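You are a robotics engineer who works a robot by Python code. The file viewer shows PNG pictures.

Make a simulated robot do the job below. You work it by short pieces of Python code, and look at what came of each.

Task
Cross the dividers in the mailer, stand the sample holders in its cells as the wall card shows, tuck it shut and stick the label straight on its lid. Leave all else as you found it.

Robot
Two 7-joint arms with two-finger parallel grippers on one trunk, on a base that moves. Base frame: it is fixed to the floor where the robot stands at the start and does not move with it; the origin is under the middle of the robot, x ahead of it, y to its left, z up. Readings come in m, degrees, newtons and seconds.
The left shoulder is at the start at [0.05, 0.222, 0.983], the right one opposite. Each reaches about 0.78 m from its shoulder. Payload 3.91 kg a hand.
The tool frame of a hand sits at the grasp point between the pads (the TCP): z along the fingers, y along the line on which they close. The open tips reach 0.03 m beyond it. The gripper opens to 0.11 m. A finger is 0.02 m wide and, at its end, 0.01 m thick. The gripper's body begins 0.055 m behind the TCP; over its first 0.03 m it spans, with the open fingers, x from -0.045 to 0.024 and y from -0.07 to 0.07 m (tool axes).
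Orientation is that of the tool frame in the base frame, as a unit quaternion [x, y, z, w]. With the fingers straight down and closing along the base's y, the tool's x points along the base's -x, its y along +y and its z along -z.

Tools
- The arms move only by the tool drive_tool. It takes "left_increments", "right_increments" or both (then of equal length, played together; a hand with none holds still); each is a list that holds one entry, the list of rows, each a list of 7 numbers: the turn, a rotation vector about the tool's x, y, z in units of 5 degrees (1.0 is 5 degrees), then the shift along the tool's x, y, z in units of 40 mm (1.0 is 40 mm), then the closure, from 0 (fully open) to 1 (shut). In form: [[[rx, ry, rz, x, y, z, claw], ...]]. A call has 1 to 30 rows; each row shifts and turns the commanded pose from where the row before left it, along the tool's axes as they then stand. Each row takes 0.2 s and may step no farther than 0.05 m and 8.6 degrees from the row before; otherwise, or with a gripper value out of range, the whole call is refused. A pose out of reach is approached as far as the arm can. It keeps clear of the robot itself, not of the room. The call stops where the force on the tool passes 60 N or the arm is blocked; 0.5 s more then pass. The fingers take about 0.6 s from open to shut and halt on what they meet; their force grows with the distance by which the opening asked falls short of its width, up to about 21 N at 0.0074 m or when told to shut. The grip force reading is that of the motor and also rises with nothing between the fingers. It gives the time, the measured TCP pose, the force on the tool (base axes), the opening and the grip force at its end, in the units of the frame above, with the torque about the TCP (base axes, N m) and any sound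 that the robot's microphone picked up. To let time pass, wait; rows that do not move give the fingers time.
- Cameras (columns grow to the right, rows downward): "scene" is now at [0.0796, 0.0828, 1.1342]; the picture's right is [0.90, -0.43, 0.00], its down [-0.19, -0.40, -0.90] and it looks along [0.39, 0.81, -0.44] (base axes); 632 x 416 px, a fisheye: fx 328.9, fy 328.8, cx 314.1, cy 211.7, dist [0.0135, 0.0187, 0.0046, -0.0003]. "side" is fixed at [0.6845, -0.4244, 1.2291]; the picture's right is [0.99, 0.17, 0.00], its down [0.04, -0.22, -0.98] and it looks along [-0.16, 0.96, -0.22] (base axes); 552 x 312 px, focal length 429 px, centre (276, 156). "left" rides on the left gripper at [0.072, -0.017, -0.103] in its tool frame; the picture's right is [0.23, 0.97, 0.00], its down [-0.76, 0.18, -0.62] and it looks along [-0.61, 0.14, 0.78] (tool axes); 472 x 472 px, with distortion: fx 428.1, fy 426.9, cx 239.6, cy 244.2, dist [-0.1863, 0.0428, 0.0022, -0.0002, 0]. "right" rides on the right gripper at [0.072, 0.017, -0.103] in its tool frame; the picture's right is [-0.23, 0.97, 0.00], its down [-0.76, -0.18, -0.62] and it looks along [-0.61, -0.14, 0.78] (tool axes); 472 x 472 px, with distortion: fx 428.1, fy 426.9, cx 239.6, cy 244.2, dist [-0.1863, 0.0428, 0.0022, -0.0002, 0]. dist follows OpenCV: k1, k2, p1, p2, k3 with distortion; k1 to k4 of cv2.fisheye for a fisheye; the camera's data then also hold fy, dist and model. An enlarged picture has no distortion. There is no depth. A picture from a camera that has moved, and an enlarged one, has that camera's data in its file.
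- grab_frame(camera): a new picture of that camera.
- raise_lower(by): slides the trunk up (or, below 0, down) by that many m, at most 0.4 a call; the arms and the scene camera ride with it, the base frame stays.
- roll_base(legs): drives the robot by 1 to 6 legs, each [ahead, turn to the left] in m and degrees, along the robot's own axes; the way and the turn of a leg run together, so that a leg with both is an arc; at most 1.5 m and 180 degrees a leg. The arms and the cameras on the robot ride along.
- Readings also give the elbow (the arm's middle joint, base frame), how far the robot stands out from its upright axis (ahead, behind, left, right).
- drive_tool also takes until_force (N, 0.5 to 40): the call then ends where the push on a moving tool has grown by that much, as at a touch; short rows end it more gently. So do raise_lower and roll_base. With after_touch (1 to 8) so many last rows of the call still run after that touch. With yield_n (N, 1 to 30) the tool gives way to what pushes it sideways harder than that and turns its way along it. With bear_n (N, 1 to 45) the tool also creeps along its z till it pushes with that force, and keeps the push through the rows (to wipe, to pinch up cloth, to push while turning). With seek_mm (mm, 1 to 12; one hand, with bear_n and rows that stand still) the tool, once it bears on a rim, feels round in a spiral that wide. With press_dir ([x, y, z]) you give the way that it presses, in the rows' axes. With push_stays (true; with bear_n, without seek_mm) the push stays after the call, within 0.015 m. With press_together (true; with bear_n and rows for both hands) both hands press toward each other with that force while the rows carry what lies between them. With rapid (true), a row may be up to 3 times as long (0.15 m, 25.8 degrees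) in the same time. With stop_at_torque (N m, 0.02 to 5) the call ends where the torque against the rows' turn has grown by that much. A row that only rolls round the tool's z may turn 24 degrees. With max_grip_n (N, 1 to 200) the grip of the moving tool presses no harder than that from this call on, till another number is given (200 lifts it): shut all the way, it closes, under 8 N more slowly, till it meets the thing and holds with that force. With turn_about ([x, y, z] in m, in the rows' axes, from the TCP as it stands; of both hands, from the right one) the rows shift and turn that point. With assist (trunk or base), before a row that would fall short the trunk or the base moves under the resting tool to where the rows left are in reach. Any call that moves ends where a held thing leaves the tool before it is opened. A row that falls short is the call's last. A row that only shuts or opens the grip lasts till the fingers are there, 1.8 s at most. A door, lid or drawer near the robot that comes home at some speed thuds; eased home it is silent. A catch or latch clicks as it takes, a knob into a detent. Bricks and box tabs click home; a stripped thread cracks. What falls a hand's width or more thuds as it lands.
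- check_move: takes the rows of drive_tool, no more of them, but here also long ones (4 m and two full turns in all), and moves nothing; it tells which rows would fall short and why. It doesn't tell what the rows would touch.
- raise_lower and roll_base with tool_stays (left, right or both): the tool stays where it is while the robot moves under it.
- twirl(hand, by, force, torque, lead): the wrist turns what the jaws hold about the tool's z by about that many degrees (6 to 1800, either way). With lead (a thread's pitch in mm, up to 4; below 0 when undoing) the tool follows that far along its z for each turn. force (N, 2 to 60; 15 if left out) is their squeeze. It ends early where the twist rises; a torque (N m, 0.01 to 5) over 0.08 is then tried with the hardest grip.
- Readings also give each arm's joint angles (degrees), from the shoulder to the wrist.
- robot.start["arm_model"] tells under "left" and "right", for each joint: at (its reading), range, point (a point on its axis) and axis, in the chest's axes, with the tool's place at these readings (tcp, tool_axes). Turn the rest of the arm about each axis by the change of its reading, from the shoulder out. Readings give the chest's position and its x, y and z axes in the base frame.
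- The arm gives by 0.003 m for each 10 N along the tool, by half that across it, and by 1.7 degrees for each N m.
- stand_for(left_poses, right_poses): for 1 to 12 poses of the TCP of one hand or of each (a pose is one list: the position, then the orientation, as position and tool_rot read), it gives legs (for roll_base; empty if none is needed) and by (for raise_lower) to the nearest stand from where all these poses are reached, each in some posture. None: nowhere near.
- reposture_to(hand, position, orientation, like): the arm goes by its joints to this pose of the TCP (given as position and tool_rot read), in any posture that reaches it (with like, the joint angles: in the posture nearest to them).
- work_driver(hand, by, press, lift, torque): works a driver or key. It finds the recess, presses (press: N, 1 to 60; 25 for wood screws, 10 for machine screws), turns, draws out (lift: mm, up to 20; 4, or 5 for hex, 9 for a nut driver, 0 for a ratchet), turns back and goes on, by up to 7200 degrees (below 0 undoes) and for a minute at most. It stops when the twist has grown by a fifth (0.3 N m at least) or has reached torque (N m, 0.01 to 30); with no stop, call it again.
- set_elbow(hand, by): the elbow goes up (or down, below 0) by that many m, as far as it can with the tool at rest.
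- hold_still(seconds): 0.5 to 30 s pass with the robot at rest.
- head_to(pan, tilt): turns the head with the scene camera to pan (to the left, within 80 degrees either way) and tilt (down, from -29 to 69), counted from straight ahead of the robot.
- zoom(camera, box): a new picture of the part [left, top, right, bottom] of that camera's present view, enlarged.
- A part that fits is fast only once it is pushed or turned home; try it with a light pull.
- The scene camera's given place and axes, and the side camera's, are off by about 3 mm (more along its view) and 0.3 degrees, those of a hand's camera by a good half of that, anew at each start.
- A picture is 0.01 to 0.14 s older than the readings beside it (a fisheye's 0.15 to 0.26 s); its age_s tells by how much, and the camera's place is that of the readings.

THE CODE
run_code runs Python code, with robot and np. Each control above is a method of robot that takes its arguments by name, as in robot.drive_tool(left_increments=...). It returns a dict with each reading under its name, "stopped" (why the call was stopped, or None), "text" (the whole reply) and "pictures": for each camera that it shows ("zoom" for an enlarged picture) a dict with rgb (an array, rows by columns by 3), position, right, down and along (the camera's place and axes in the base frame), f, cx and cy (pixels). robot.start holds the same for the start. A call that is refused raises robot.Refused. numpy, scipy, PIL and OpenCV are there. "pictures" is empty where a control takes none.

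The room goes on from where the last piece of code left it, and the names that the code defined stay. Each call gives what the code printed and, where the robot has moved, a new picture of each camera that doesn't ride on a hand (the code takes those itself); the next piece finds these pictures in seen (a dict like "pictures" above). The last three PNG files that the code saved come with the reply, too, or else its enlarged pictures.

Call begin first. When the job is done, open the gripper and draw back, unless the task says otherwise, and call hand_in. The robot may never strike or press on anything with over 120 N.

Request:
begin()

```text
The code runs in /workdir/runs/start0.
t: 0.0
left_position: [0.2758, 0.3717, 0.9419]
left_tool_rot: [0.0, 1.0, 0.0, 0.001]
left_wrist_force: [0.0, 0.4, 0.4]
left_torque: [-0.01, 0.01, 0.0]
left_grip_width: 0.1101
left_finger_force: 0.0
left_joint angles: [28.3, 103.9, -2.6, 124.3, 115.6, -103.9, 33.7]
left_elbow: [0.0329, 0.5117, 1.0547]
right_position: [0.4021, 0.0425, 0.995]
right_tool_rot: [0.0, 1.0, 0.0, 0.001]
right_wrist_force: [0.1, -0.3, 0.6]
right_torque: [0.01, 0.02, 0.0]
right_grip_width: 0.1103
right_finger_force: 0.1
right_joint angles: [109.0, 2.9, -74.9, 76.6, -74.3, 109.3, -101.1]
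right_elbow: [0.3316, -0.218, 1.0835]
trunk travel left (down, up): [-0.225, 0.257]
robot x, y, heading: [0.0017, 0.0036, 0.0]
stands out: [0.446, 0.293, 0.581, 0.293]
chest position: [0.0002, -0.0013, 0.9831]
chest axes: [[1.0, 0.0, 0.0], [0.0, 1.0, 0.0], [0.0, 0.0, 1.0]]
head pan, tilt: [64.4, 26.1]
at 0 s; pictures: scene, side
```

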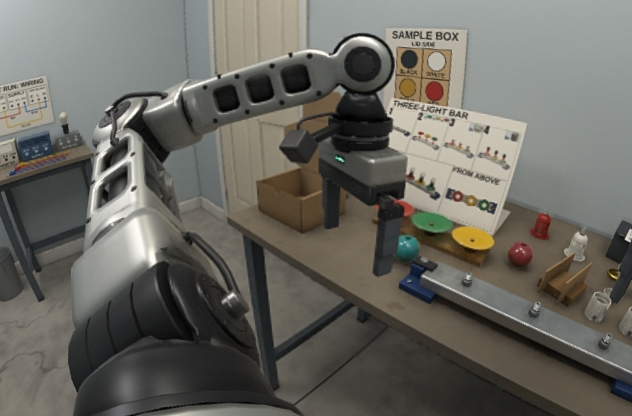

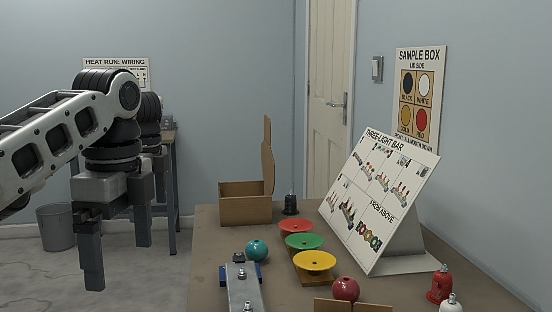

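```python
from PIL import Image
import cv2, json
print(robot.start.keys())
print(robot.start['text'])
print(robot.start['arm_model'])
def save(p,name):
    Image.fromarray(p['rgb']).save(name)
r=robot.zoom(camera='side',box=[380,35,465,160]); save(r['pictures']['zoom'],'a.png')
r=robot.zoom(camera='side',box=[190,100,330,240]); save(r['pictures']['zoom'],'b.png')
r=robot.zoom(camera='scene',box=[370,20,480,120]); save(r['pictures']['zoom'],'c.png')
print(r['text'])
```

```text
dict_keys(['stopped', 'text', 't', 'left_position', 'left_tool_rot', 'left_wrist_force', 'left_torque', 'left_grip_width', 'left_finger_force', 'left_joint angles', 'left_elbow', 'right_position', 'right_tool_rot', 'right_wrist_force', 'right_torque', 'right_grip_width', 'right_finger_force', 'right_joint angles', 'right_elbow', 'trunk travel left (down, up)', 'robot x, y, heading', 'stands out', 'chest position', 'chest axes', 'head pan, tilt', 'pictures', 'arm_model'])
t: 0.0
left_position: [0.2758, 0.3717, 0.9419]
left_tool_rot: [0.0, 1.0, 0.0, 0.001]
left_wrist_force: [0.0, 0.4, 0.4]
left_torque: [-0.01, 0.01, 0.0]
left_grip_width: 0.1101
left_finger_force: 0.0
left_joint angles: [28.3, 103.9, -2.6, 124.3, 115.6, -103.9, 33.7]
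left_elbow: [0.0329, 0.5117, 1.0547]
right_position: [0.4021, 0.0425, 0.995]
right_tool_rot: [0.0, 1.0, 0.0, 0.001]
right_wrist_force: [0.1, -0.3, 0.6]
right_torque: [0.01, 0.02, 0.0]
right_grip_width: 0.1103
right_finger_force: 0.1
right_joint angles: [109.0, 2.9, -74.9, 76.6, -74.3, 109.3, -101.1]
right_elbow: [0.3316, -0.218, 1.0835]
trunk travel left (down, up): [-0.225, 0.257]
robot x, y, heading: [0.0017, 0.0036, 0.0]
stands out: [0.446, 0.293, 0.581, 0.293]
chest position: [0.0002, -0.0013, 0.9831]
chest axes: [[1.0, 0.0, 0.0], [0.0, 1.0, 0.0], [0.0, 0.0, 1.0]]
head pan, tilt: [64.4, 26.1]
{'left': {'at': [28.31, 103.91, -2.62, 124.32, 115.63, -103.87, 33.67], 'range': [[-66.0, 170.0], [-23.0, 147.0], [-147.0, 147.0], [2.0, 144.0], [-164.0, 164.0], [-115.0, 115.0], [-172.0, 172.0]], 'point': [[0.05, 0.1578, 0.0], [0.05, 0.2222, 0.0], [0.0398, 0.3089, 0.0189], [0.0341, 0.5113, 0.0717], [0.1168, 0.4779, 0.1021], [0.2751, 0.3725, 0.1491], [0.2751, 0.3725, 0.0941]], 'axis': [[0.0, -1.0, 0.0], [0.8804, 0.0, 0.4743], [0.114, -0.9707, -0.2116], [0.4196, 0.2401, -0.8754], [-0.808, 0.5382, -0.2397], [-0.5544, -0.8323, 0.0001], [0.0, 0.0, 1.0]], 'slides': [False, False, False, False, False, False, False], 'tcp': [0.2751, 0.3725, -0.0409], 'tool_axes': [[-1.0, 0.0, 0.0], [0.0, 1.0, 0.0], [0.0, 0.0, -1.0]]}, 'right': {'at': [109.01, 2.9, -74.88, 76.56, -74.3, 109.33, -101.11], 'range': [[-66.0, 170.0], [-23.0, 147.0], [-147.0, 147.0], [2.0, 144.0], [-164.0, 164.0], [-115.0, 115.0], [-172.0, 172.0]], 'point': [[0.05, -0.1578, 0.0], [0.05, -0.2222, 0.0], [0.1343, -0.2268, 0.029], [0.3302, -0.218, 0.1021], [0.3655, -0.1381, 0.1377], [0.4011, 0.0432, 0.2025], [0.4011, 0.0432, 0.1475]], 'axis': [[0.0, -1.0, 0.0], [0.3257, 0.0, -0.9455], [0.9443, -0.0506, 0.3253], [-0.3269, -0.2605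, 0.9084], [0.1817, 0.926, 0.331], [-0.9813, 0.1926, 0.0001], [-0.0001, 0.0, -1.0]], 'slides': [False, False, False, False, False, False, False], 'tcp': [0.4011, 0.0432, 0.0125], 'tool_axes': [[-1.0, -0.0002, 0.0001], [-0.0002, 1.0, 0.0], [-0.0001, 0.0, -1.0]]}}
4.31 times; it has an f, cx and cy of its own
at 0 s; pictures: a.png, b.png, c.png
```

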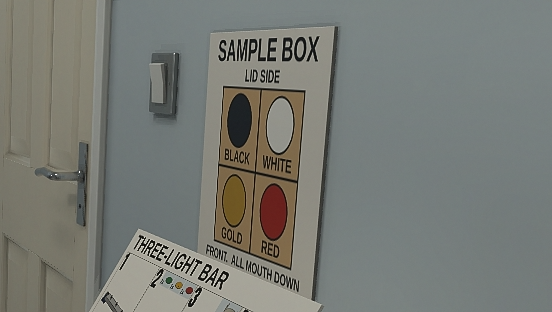

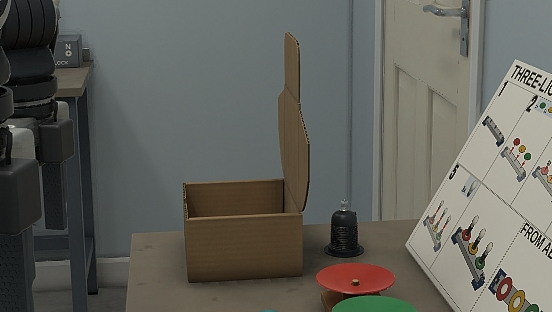

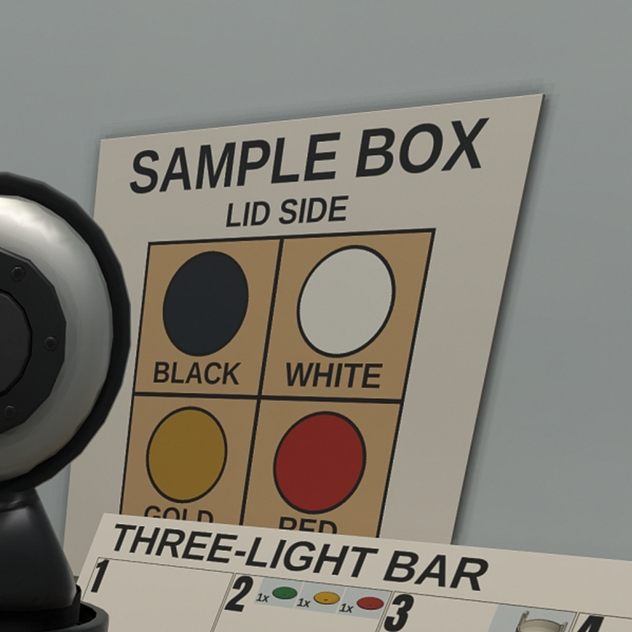

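```python
def savep(p,name,scale=1):
    im=Image.fromarray(p['rgb'])
    if scale!=1: im=im.resize((int(im.width*scale),int(im.height*scale)),Image.LANCZOS)
    im.save(name)
P={}
for i,(pan,tilt) in enumerate([(25,35),(-15,35),(-50,30)]):
    r=robot.head_to(pan=pan,tilt=tilt)
    print(r['pictures'].keys())
    p=robot.grab_frame(camera='scene')['pictures']['scene']
    P[i]=p
    savep(p,f'h{i}.png',2)
print({k:v for k,v in p.items() if k!='rgb'})
```

```text
dict_keys([])
dict_keys([])
dict_keys([])
{'position': array([ 0.0983, -0.0692,  1.128 ]), 'right': array([-0.765, -0.644,  0.   ]), 'down': array([-0.3225,  0.3831, -0.8656]), 'along': array([ 0.5575, -0.6622, -0.5008]), 'f': 328.9, 'cx': 314.1, 'cy': 211.7, 'fy': 328.8, 'dist': array([ 0.0135,  0.0187,  0.0046, -0.0003]), 'model': 'fisheye', 'age_s': 0.248}
at 4 s; pictures: scene, side, h0.png, h1.png, h2.png
```

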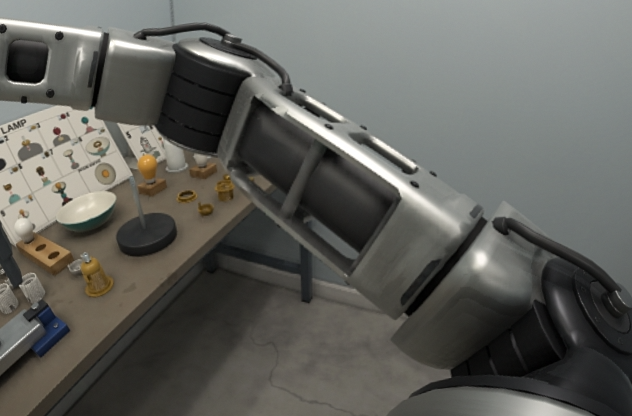

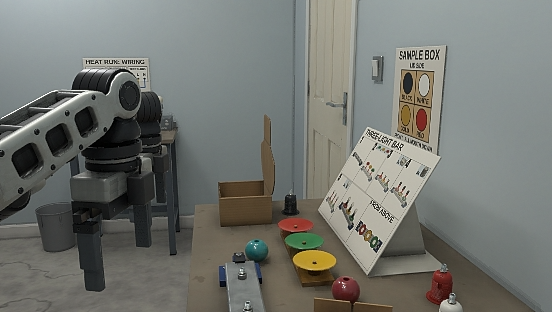

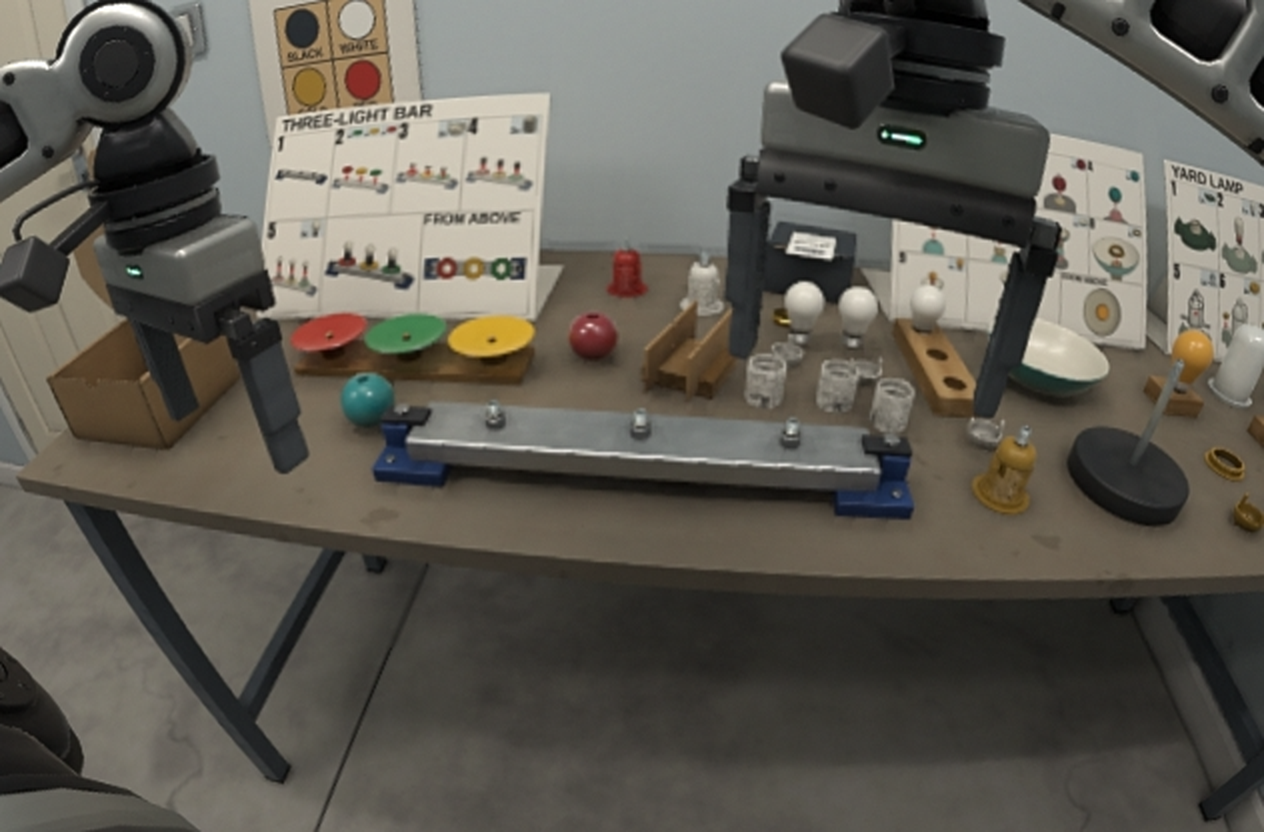

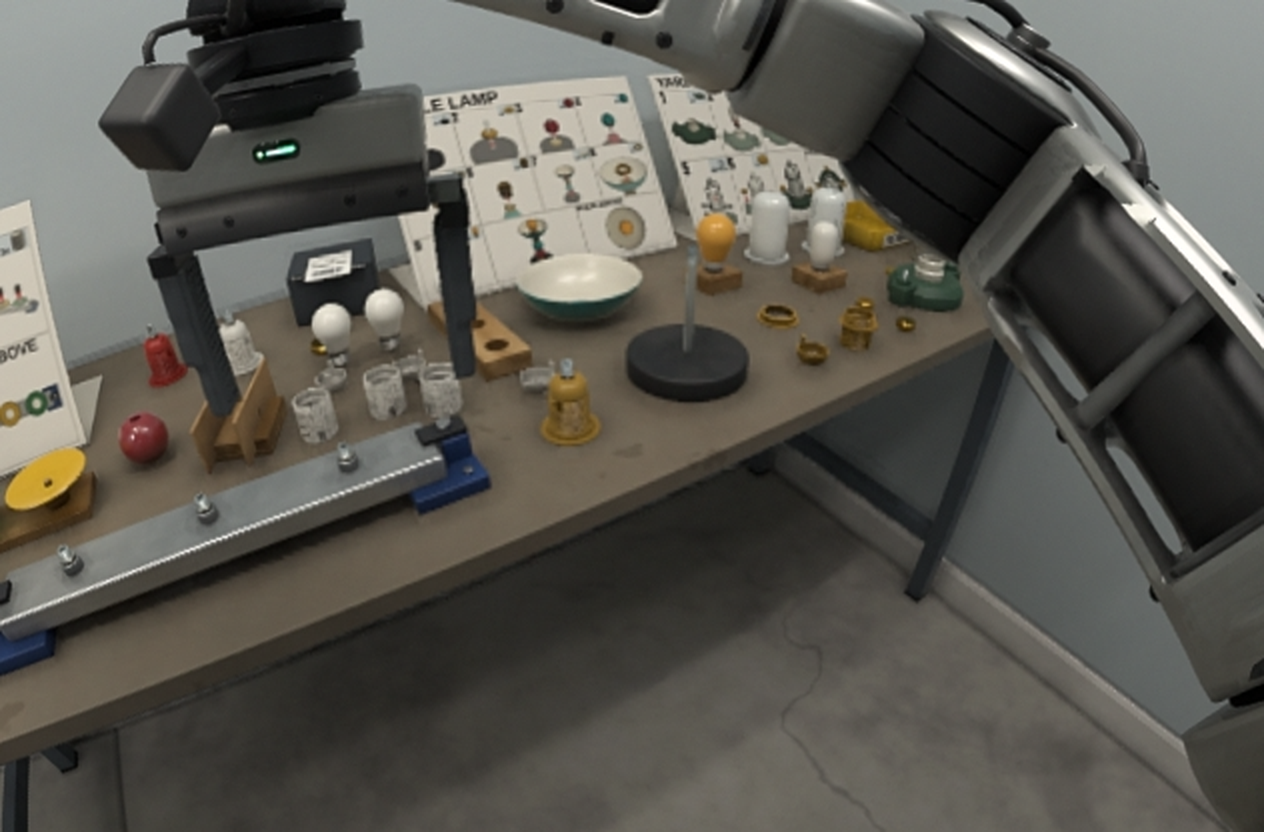

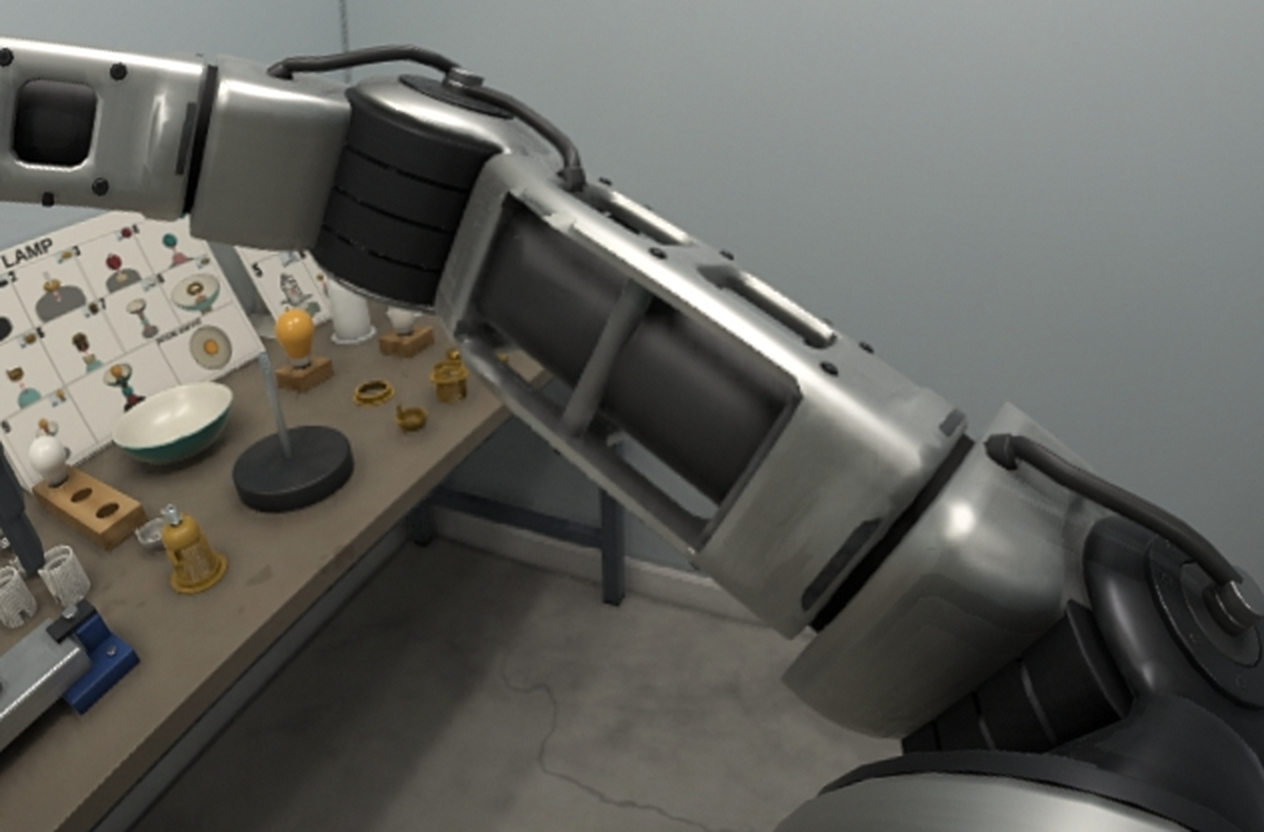

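```python
from scipy.spatial.transform import Rotation as Rot
np.set_printoptions(precision=4,suppress=True,linewidth=150)
def ray(p,u,v):
    f=p['f']; fy=p.get('fy',f); cx=p['cx']; cy=p['cy']
    K=np.array([[f,0,cx],[0,fy,cy],[0,0,1.]])
    pt=np.array([[[u,v]]],float)
    if p.get('dist') is not None:
        if p.get('model')=='fisheye':
            x,y=cv2.fisheye.undistortPoints(pt,K,np.array(p['dist'],float))[0,0]
        else:
            x,y=cv2.undistortPointsIter(pt,K,np.array(p['dist'],float),None,None,(3,50,1e-9))[0,0] if hasattr(cv2,'undistortPointsIter') else cv2.undistortPoints(pt,K,np.array(p['dist'],float))[0,0]
    else:
        x=(u-cx)/f; y=(v-cy)/fy
    d=x*np.array(p['right'])+y*np.array(p['down'])+np.array(p['along'])
    return np.array(p['position'],float),d/np.linalg.norm(d)
def proj(p,X):
    X=np.atleast_2d(np.array(X,float))
    f=p['f']; fy=p.get('fy',f); cx=p['cx']; cy=p['cy']
    K=np.array([[f,0,cx],[0,fy,cy],[0,0,1.]])
    R=np.array([p['right'],p['down'],p['along']],float)
    c=(X-np.array(p['position']))@R.T
    if p.get('dist') is not None:
        if p.get('model')=='fisheye':
            uv=cv2.fisheye.projectPoints(c.reshape(-1,1,3),np.zeros(3),np.zeros(3),K,np.array(p['dist'],float))[0]
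        else:
            uv=cv2.projectPoints(c.reshape(-1,1,3),np.zeros(3),np.zeros(3),K,np.array(p['dist'],float))[0]
        return uv.reshape(-1,2)
    return np.c_[f*c[:,0]/c[:,2]+cx,fy*c[:,1]/c[:,2]+cy]
def onz(p,u,v,z):
    o,d=ray(p,u,v); return o+d*(z-o[2])/d[2]
def onplane(p,u,v,p0,n):
    o,d=ray(p,u,v); n=np.array(n,float); return o+d*((np.array(p0)-o)@n)/(d@n)
def tri(*obs):
    A=np.zeros((3,3)); b=np.zeros(3); rs=[]
    for p,u,v in obs:
        o,d=ray(p,u,v); M=np.eye(3)-np.outer(d,d); A+=M; b+=M@o; rs.append((o,M))
    X=np.linalg.solve(A,b)
    return X,np.array([np.linalg.norm(M@(X-o)) for o,M in rs])
S0=robot.start['pictures']['side']; C0=robot.start['pictures']['scene']
print({k:v for k,v in S0.items() if k!='rgb'})
# teal ball, red ball
print('teal',tri((S0,257,251),(P[0],368/2,399/2),(C0,408,248)))
print('redball',tri((S0,346,290),(P[0],594/2,336/2),(C0,520,254)))
print('red holder top',tri((S0,444,265),(P[0],627/2,244/2),(C0,546,209)))
print('box front right bottom',tri((S0,221,226),(P[0],166/2,447/2),(C0,301,232)))
print('box front right top',tri((S0,220,198),(P[0],143/2,386/2),(C0,300,200)))
print('box front left top',tri((S0,219,183),(P[0],49/2,379/2),(C0,257,181)))
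print('table corner',tri((S0,195,205),(P[0],17/2,476/2),(C0,228,216)))
```

```text
{'position': array([ 0.6845, -0.4244,  1.2291]), 'right': array([0.9857, 0.1685, 0.    ]), 'down': array([ 0.0369, -0.2157, -0.9758]), 'along': array([-0.1644,  0.9618, -0.2188]), 'f': 428.6, 'cx': 276.0, 'cy': 156.0, 'age_s': 0.087}
teal (array([0.4822, 0.4902, 0.7883]), array([0.0017, 0.0012, 0.0007]))
redball (array([0.6909, 0.3484, 0.7874]), array([0.0023, 0.0028, 0.0014]))
red holder top (array([0.8798, 0.3973, 0.831 ]), array([0.0035, 0.0055, 0.0022]))
box front right bottom (array([0.3353, 0.6828, 0.7638]), array([0.0025, 0.0024, 0.0019]))
box front right top (array([0.3353, 0.6797, 0.8446]), array([0.0063, 0.0069, 0.0037]))
box front left top (array([0.2838, 0.8396, 0.8429]), array([0.0034, 0.0035, 0.002 ]))
table corner (array([0.1985, 0.8419, 0.7625]), array([0.0042, 0.0025, 0.0019]))
at 4 s; pictures: none, as the robot has not moved
```

```python
ZT=0.76
for n,(p,u,v) in dict(corner=(P[0],17,476),e1=(P[0],400,546),e2=(P[0],900,580),e3=(P[0],1260,576),e4=(P[1],500,530),e5=(P[1],990,322),back=(P[0],600,252),
  gold=(P[0],1003,495),gold2=(P[1],571,428),red=(P[0],627,290),white=(P[0],703,304),div1=(P[0],645,392),div2=(P[0],692,399),div3=(P[0],735,365),label=(P[0],805,300),label2=(P[1],337,322)).items():
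    print(n,onz(p,u/2,v/2,ZT))
print('black',onz(S0,291,213,ZT))
print('box',onz(S0,221,226,ZT),onz(S0,272,223,ZT))
robot.head_to(pan=10,tilt=30)
p=robot.grab_frame(camera='scene')['pictures']['scene']
savep(p,'a.png',2)
for c in ['left','right']:
    savep(robot.grab_frame(camera=c)['pictures'][c],c+'.png',1)
```

```text
corner [0.1986 0.8416 0.76  ]
e1 [0.359  0.3472 0.76  ]
e2 [ 0.4873 -0.0173  0.76  ]
e3 [ 0.6117 -0.3827  0.76  ]
e4 [ 0.5078 -0.0193  0.76  ]
e5 [ 0.7354 -0.7149  0.76  ]
back [0.9987 0.4974 0.76  ]
gold [ 0.629  -0.1024  0.76  ]
gold2 [ 0.6306 -0.1004  0.76  ]
red [0.8774 0.3932 0.76  ]
white [0.879  0.2831 0.76  ]
div1 [0.6461 0.2642 0.76  ]
div2 [0.6542 0.2156 0.76  ]
div3 [0.7406 0.1965 0.76  ]
label [0.9589 0.1613 0.76  ]
label2 [0.956  0.1638 0.76  ]
black [0.5163 0.8393 0.76  ]
box [0.3311 0.6981 0.76  ] [0.4725 0.746  0.76  ]
at 6 s; pictures: scene, side, a.png, left.png, right.png
```

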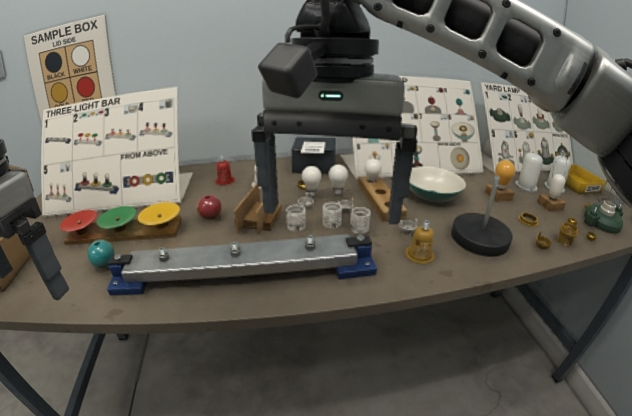

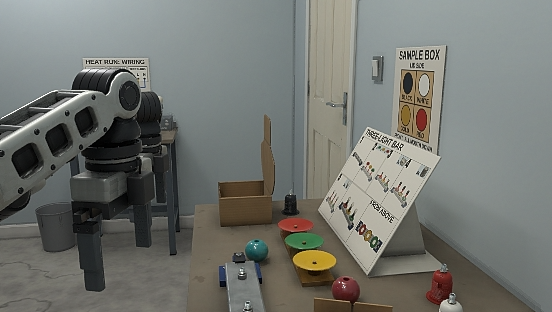

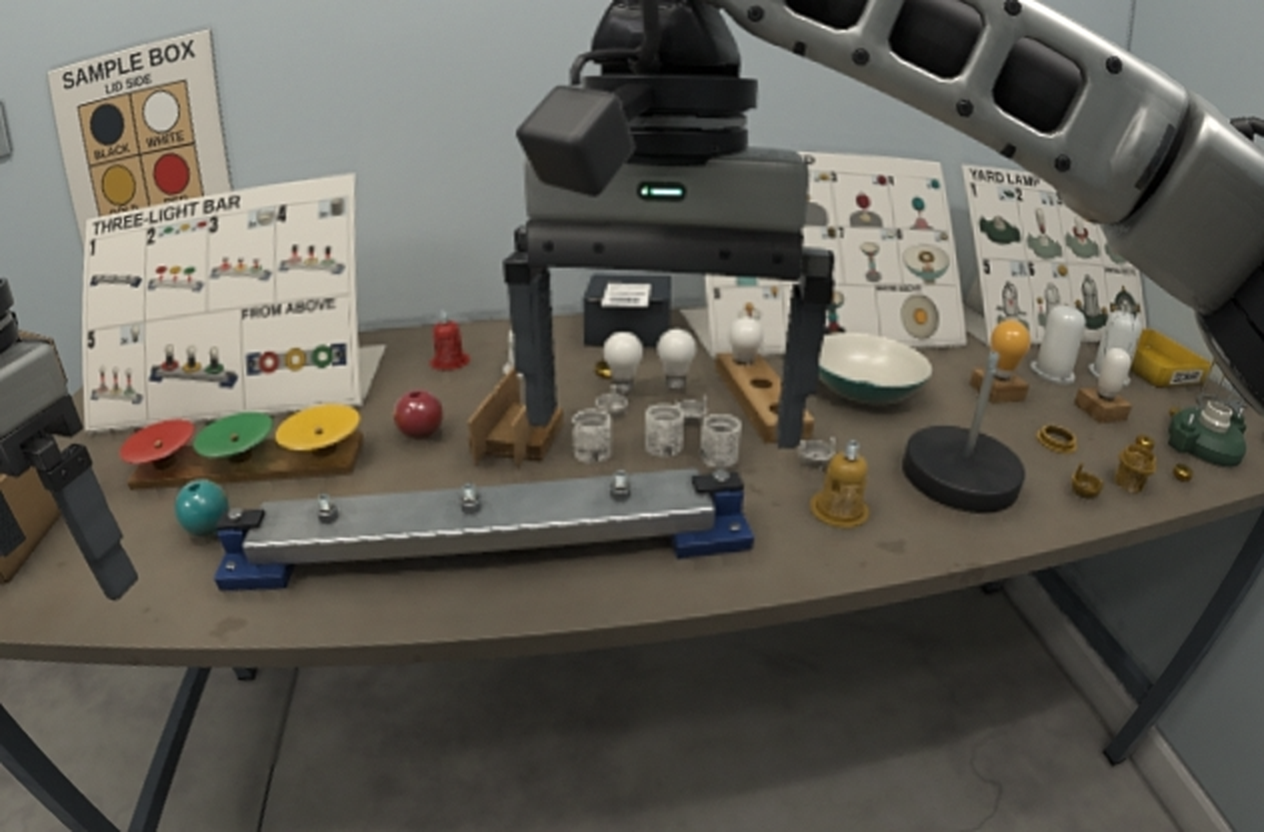

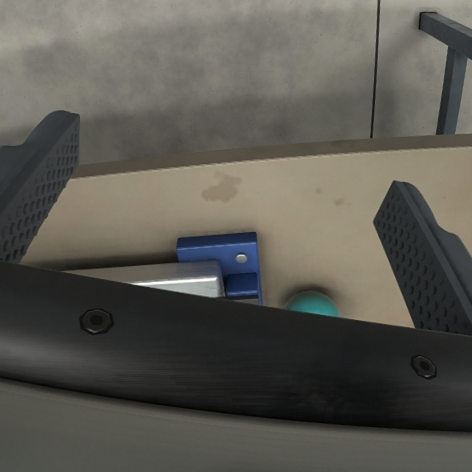

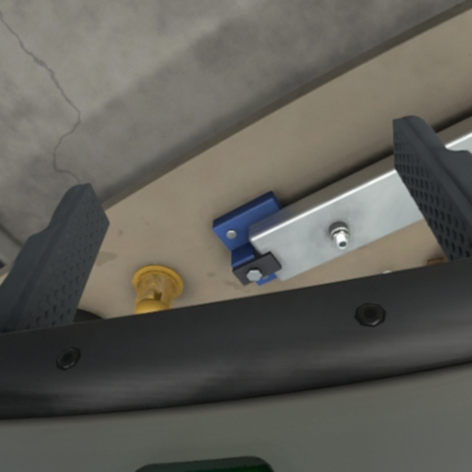

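```python
r=robot.grab_frame(camera='left'); print(r.keys()); print(r['text'])
TH=np.radians(19.0)
U=np.array([np.cos(TH),np.sin(TH),0]); V=np.array([-np.sin(TH),np.cos(TH),0]); Z=np.array([0,0,1.])
RT=np.c_[U,V,Z]
def W(u,v=None,z=None):
    a=np.array(u if v is None else [u,v,z],float); return a@RT.T
def T(X): return np.array(X,float)@RT
robot.head_to(pan=22,tilt=30)
for n,b in dict(a=[300,170,400,250],b=[350,120,450,200],c=[270,120,370,200]).items():
    z=robot.zoom(camera='scene',box=b)['pictures']['zoom']; savep(z,n+'.png')
```

```text
dict_keys(['stopped', 'text', 'taken', 'pictures'])
taken
at 7 s; pictures: scene, side, a.png, b.png, c.png
```

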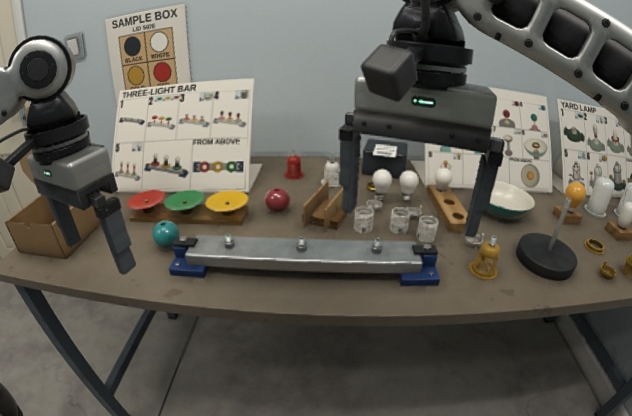

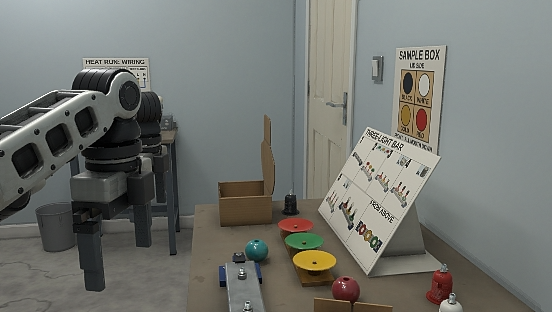

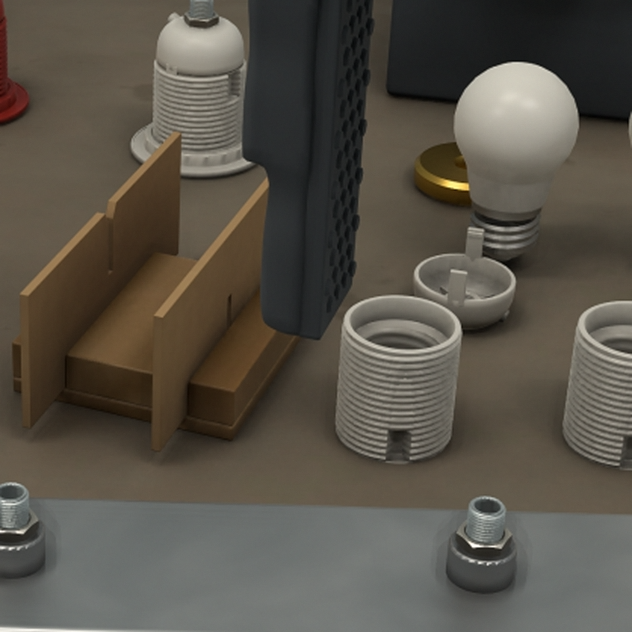

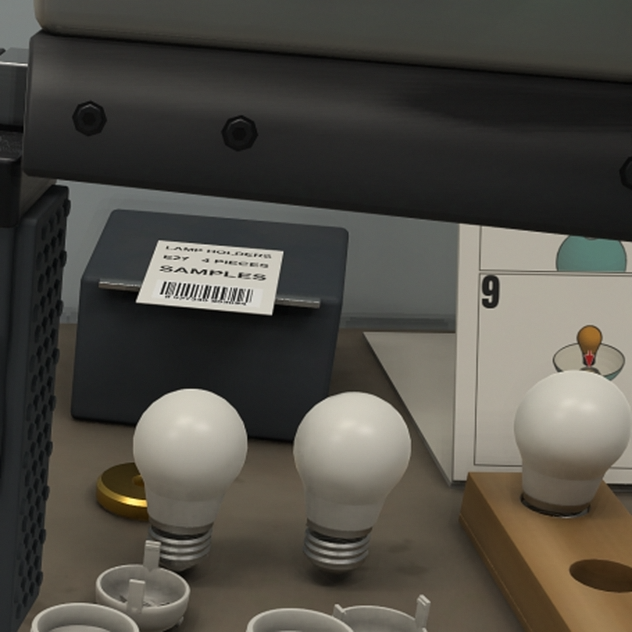

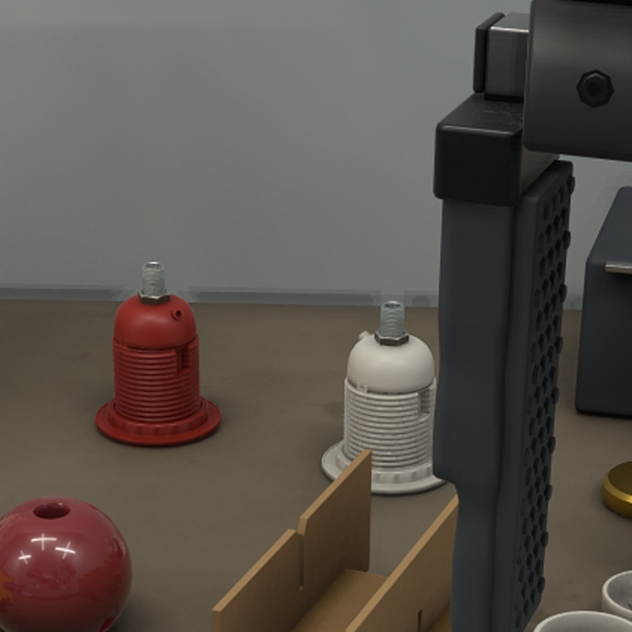

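```python
st=dict(robot.start)
CL={'left':0.0,'right':0.0}
def upd(r):
    global st
    for k,v in r.items():
        if k not in('pictures',): st[k]=v
    if r.get('stopped'): print('STOPPED:',r['stopped'])
    known=('t:','left_','right_','trunk travel','robot x','stands out','chest ','head pan')
    extra=[l for l in r['text'].split('\n') if l.strip() and not l.startswith(known)]
    if extra: print('  >>',' | '.join(extra))
    return r
def pose(h):
    return np.array(st[h+'_position'],float),Rot.from_quat(st[h+'_tool_rot']).as_matrix()
def claw_of(w): return float(np.clip(1-w/0.11,0,1))
def rows_between(p0,R0,p1,R1,c0,c1,step,rstep,n=None):
    rv=Rot.from_matrix(R0.T@R1).as_rotvec()
    if n is None:
        n=max(1,int(np.ceil(np.linalg.norm(p1-p0)/step-1e-9)),int(np.ceil(np.degrees(np.linalg.norm(rv))/rstep-1e-9)))
    rows=[];R=R0
    dR=Rot.from_rotvec(rv/n).as_matrix()
    for i in range(n):
        t=R.T@((p1-p0)/n)
        rows.append([*(np.degrees(rv/n)/5),*(t/0.04),c1])
        R=R@dR
    return [[float(x) for x in r] for r in rows]
def path_rows(h,wps,step=0.035,rstep=7,start=None):
    p,R=pose(h) if start is None else start
    rows=[];c=CL[h]
    for wp in wps:
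        p1=p if wp[0] is None else np.array(wp[0],float)
        R1=R if len(wp)<2 or wp[1] is None else wp[1]
        c1=c if len(wp)<3 or wp[2] is None else wp[2]
        rows+=rows_between(p,R,p1,R1,c,c1,step,rstep)
        p,R,c=p1,R1,c1
    return rows,c
def show(h):
    p,R=pose(h)
    print(h,'T',T(p),'zT',T(R[:,2]).round(3),'yT',T(R[:,1]).round(3),'w',st[h+'_grip_width'],'gf',st[h+'_finger_force'],'F(T)',T(st[h+'_wrist_force']).round(1),'q',np.round(st[h+'_joint angles']))
def drive(h,rows,**kw):
    r=None
    for i in range(0,len(rows),30):
        r=upd(robot.drive_tool(**{h+'_increments':[rows[i:i+30]]},**kw))
        CL[h]=rows[i:i+30][-1][6]
        if r['stopped']: break
    return r
def check(h,wps):
    rows,c=path_rows(h,wps,step=0.05,rstep=8.5)
    if len(rows)>30: rows,c=path_rows(h,wps,step=0.12,rstep=20)
    r=robot.check_move(**{h+'_increments':[rows]}); return r['text']
def go(h,p=None,R=None,w=None,step=0.035,rstep=7,quiet=False,**kw):
    rows,c=path_rows(h,[(p,R,None if w is None else claw_of(w))],step,rstep)
    r=drive(h,rows,**kw)
    if not quiet: show(h)
    return r
def gop(h,wps,step=0.035,rstep=7,**kw):
    rows,c=path_rows(h,wps,step,rstep)
    r=drive(h,rows,**kw); show(h); return r
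def grip(h,w,n=1,**kw):
    r=drive(h,[[0,0,0,0,0,0,claw_of(w)]]*n,**kw); show(h); return r
def RZ(a): return Rot.from_euler('z',a,degrees=True).as_matrix()
def RY(a): return Rot.from_euler('y',a,degrees=True).as_matrix()
def RX(a): return Rot.from_euler('x',a,degrees=True).as_matrix()
RD=np.diag([-1.,1,-1])
def ori(yaw=0,tilt=0,roll=0):
    # table frame: tilt>0 points fingers ahead; yaw about vertical; roll about tool z
    return RT@RZ(yaw)@RY(-tilt)@RD@RZ(roll)
def cam(c,name=None,scale=1):
    p=robot.grab_frame(camera=c)['pictures'][c]
    if name: savep(p,name,scale)
    return p
def zoom(c,box,name=None,scale=1):
    p=robot.zoom(camera=c,box=[int(x) for x in box])['pictures']['zoom']
    if name: savep(p,name,scale)
    return p
def base():
    x,y,hd=st['robot x, y, heading']; print('base T',T([x,y,0])[:2],'hd',hd-19,'chest z',st['chest position'][2],'out',st['stands out'])
upd(robot.raise_lower(by=0.15))
upd(robot.roll_base(legs=[[0,19]]))
base(); show('left'); show('right')
print(check('right',[(W(0.38,-0.25,1.15),ori())]))
print(check('left',[(W(0.38,0.3,1.15),ori())]))
```

```text
base T [-0.0027  0.0017] hd 0.10000000000000142 chest z 1.1351 out [0.446, 0.293, 0.581, 0.293]
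left T [0.2749 0.3725 1.0926] zT [ 0.  0. -1.] yT [-0.  1.  0.] w 0.1101 gf 0.2 F(T) [-0.9  0.1  1. ] q [  28.  104.   -3.  124.  115. -104.   34.]
right T [0.4001 0.043  1.1453] zT [ 0.  0. -1.] yT [-0.002  1.     0.   ] w 0.1103 gf 0.1 F(T) [-0.4  0.3 -0.7] q [ 109.    3.  -75.   77.  -74.  109. -101.]
every row is in reach
every row is in reach
at 11 s; pictures: scene, side
```

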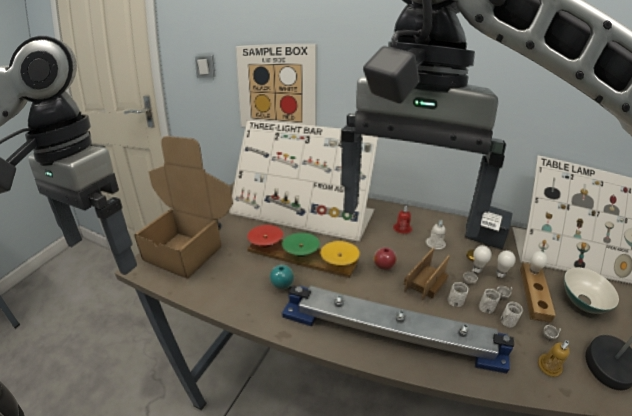

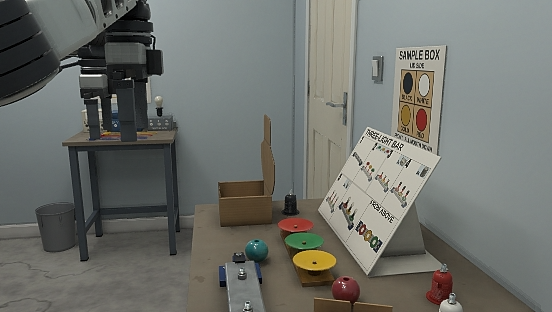

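```python
Zb1=zoom('scene',[125,130,245,285],'a.png',1.5)
go('right',W(0.36,-0.25,1.12),ori())
Zc=zoom('scene',[230,35,325,135],'b.png')
```

```text
>> right joints allow a turn about the tool's z of: [300.0, -50.0]
right T [ 0.3593 -0.2489  1.1224] zT [ 0.     0.002 -1.   ] yT [-0.002  1.     0.002] w 0.1103 gf 0.1 F(T) [-0.1  0.9  0.7] q [ 116.   59.  -86.  113.  -66.  109. -122.]
at 14 s; pictures: scene, side, a.png, b.png
```

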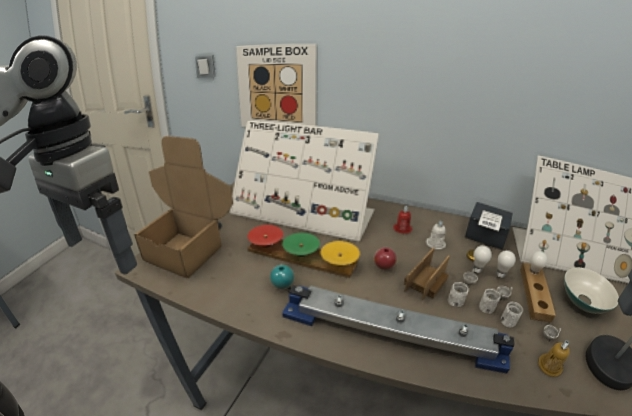

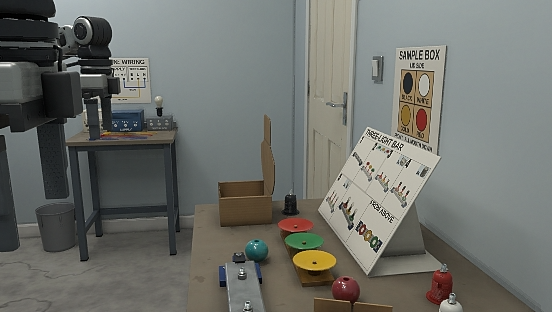

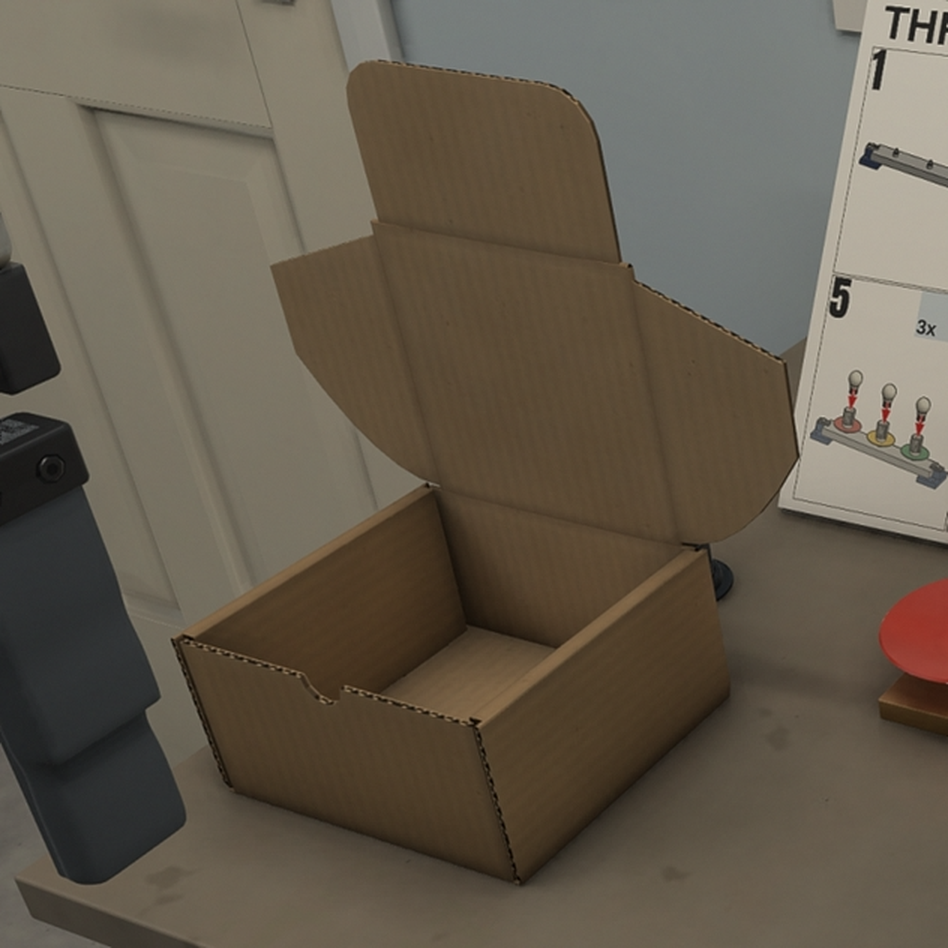

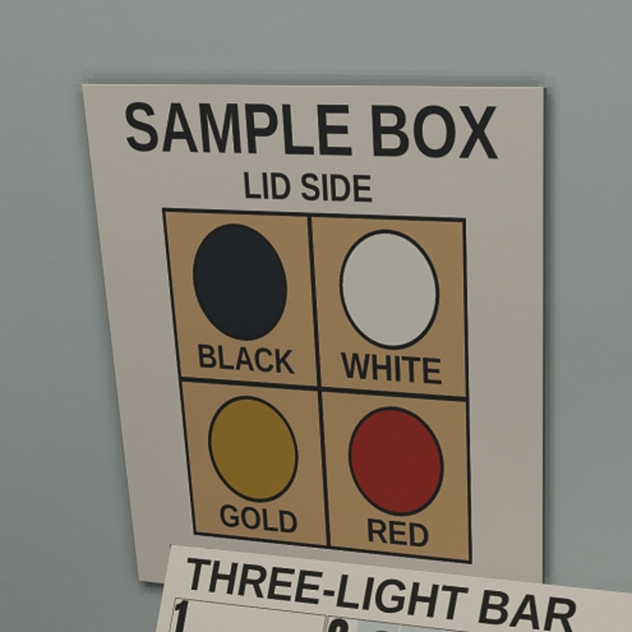

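```python
R=ori(0,-75)
print(check('right',[(W(0.40,-0.25,1.05),R)]))
print(check('left',[(W(0.275,0.42,1.05),ori(60,-60))]))
robot.head_to(pan=0,tilt=69)
cam('scene','a.png',1.5)
```

```text
right hand would fall short: row 7, 8, 9 (row 7: joint 3, 6 at its end (1 is at the shoulder); short by 0.009 m and 8.0 degrees; no clear posture reaches the last pose from here; it does with the base 0.2 m ahead and 0.0 to the left; it does with the tool turned by [12.0, -18.0, -20.0] degrees about the base axes; with assist the robot looks for a place from which the rows are in reach)
every row is in reach
at 15 s; pictures: scene, side, a.png
```

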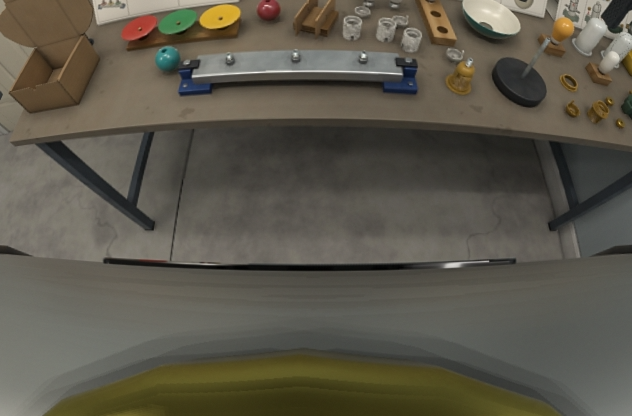

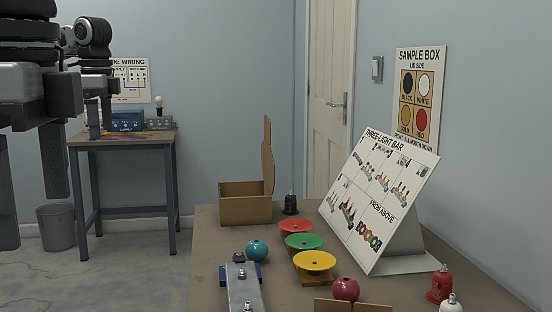

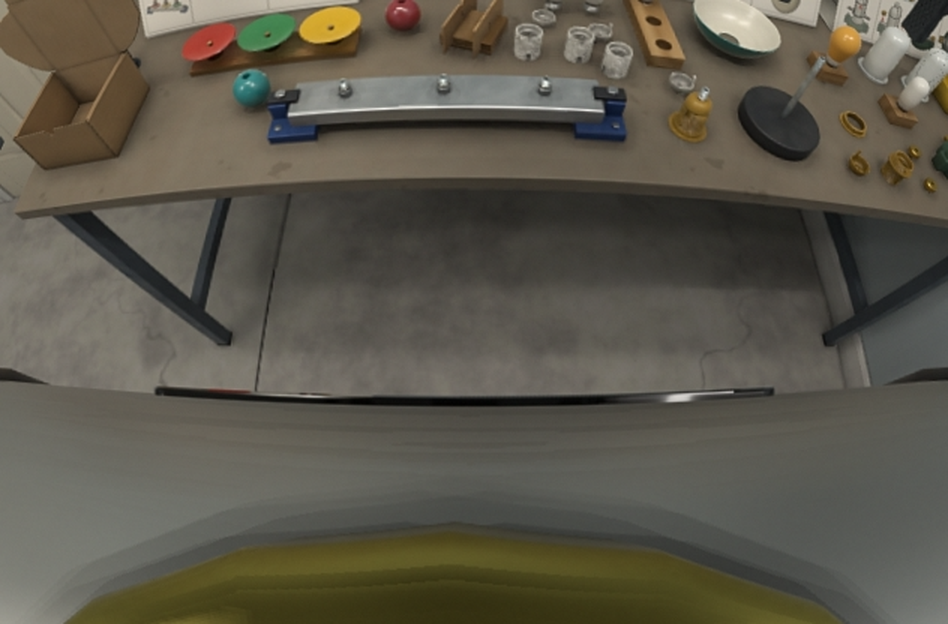

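```python
print(check('left',[(W(0.25,0.42,1.05),ori(70,-80))]))
go('left',W(0.275,0.42,1.05),ori(60,-60))
pl=cam('left','a.png',1.5)
```

```text
left hand would fall short: row 13 (row 13: joint 5, 6 at its end (1 is at the shoulder); short by 0.005 m and 6.0 degrees; another posture of the arm reaches the last pose; with assist the robot looks for a place from which the rows are in reach)
  >> left joints allow a turn about the tool's z of: [230.0, -120.0]
left T [0.2756 0.4206 1.0493] zT [-0.434 -0.75  -0.499] yT [-0.867  0.499  0.004] w 0.1101 gf 0.2 F(T) [-0.4 -0.2 -0.3] q [  -9.  107.   -8.   85.  157. -112.   56.]
at 18 s; pictures: scene, side, a.png
```

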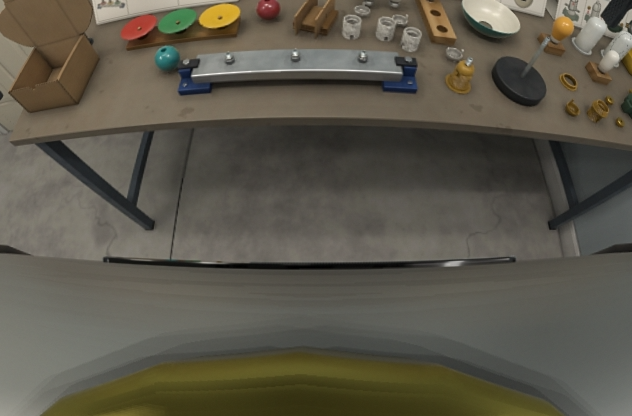

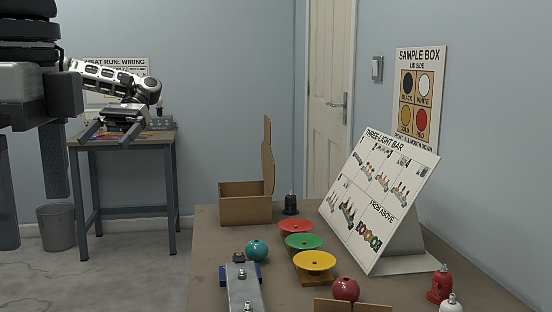

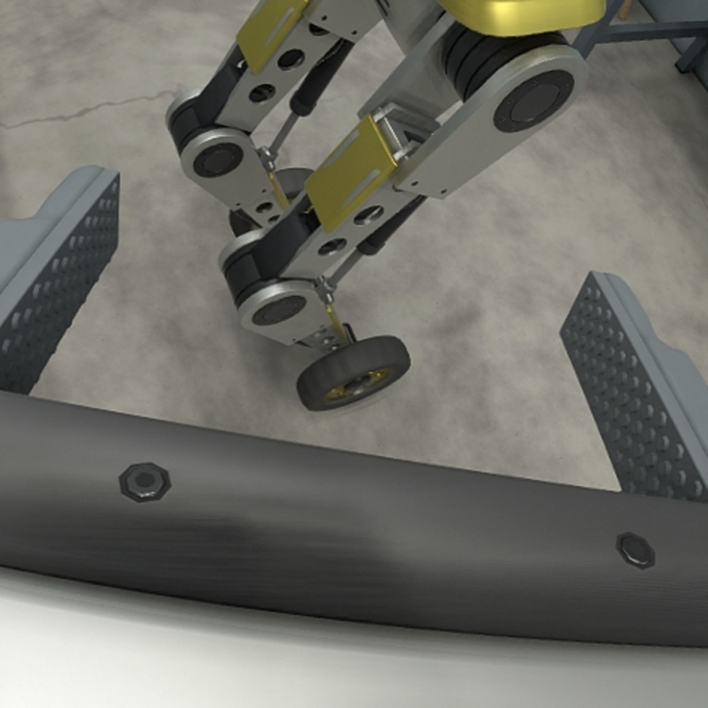

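```python
go('left',W(0.22,0.50,1.22),ori(75,-65))
pl2=cam('left','a.png',1.5)
for n,(u,v),vv in [('knee L front',(221/1.5,265/1.5),0.15),('knee R front',(167/1.5,112/1.5),-0.15),('hip',(530/1.5,100/1.5),0.19),('wheel',(355/1.5,385/1.5),0.25)]:
    print(n,T(onplane(pl,u,v,W(0,vv,0),V)))
```

```text
>> left hand out of reach, approached as far as the arm can: row 2 (row 2: joint 5, 6 at its end (1 is at the shoulder); short by 0.023 m and 2.0 degrees) | left joints allow a turn about the tool's z of: [220.0, -120.0]
left T [0.2617 0.4375 1.0876] zT [-0.389 -0.781 -0.488] yT [-0.895  0.447 -0.002] w 0.1101 gf 0.0 F(T) [ 0.3  0.1 -0.7] q [  -0.  114.  -20.   83.  164. -115.   53.]
knee L front [0.2088 0.15   0.583 ]
knee R front [ 0.1867 -0.15    0.4844]
hip [-0.0368  0.19    0.8079]
wheel [0.0434 0.25   0.32  ]
at 19 s; pictures: scene, side, a.png
```

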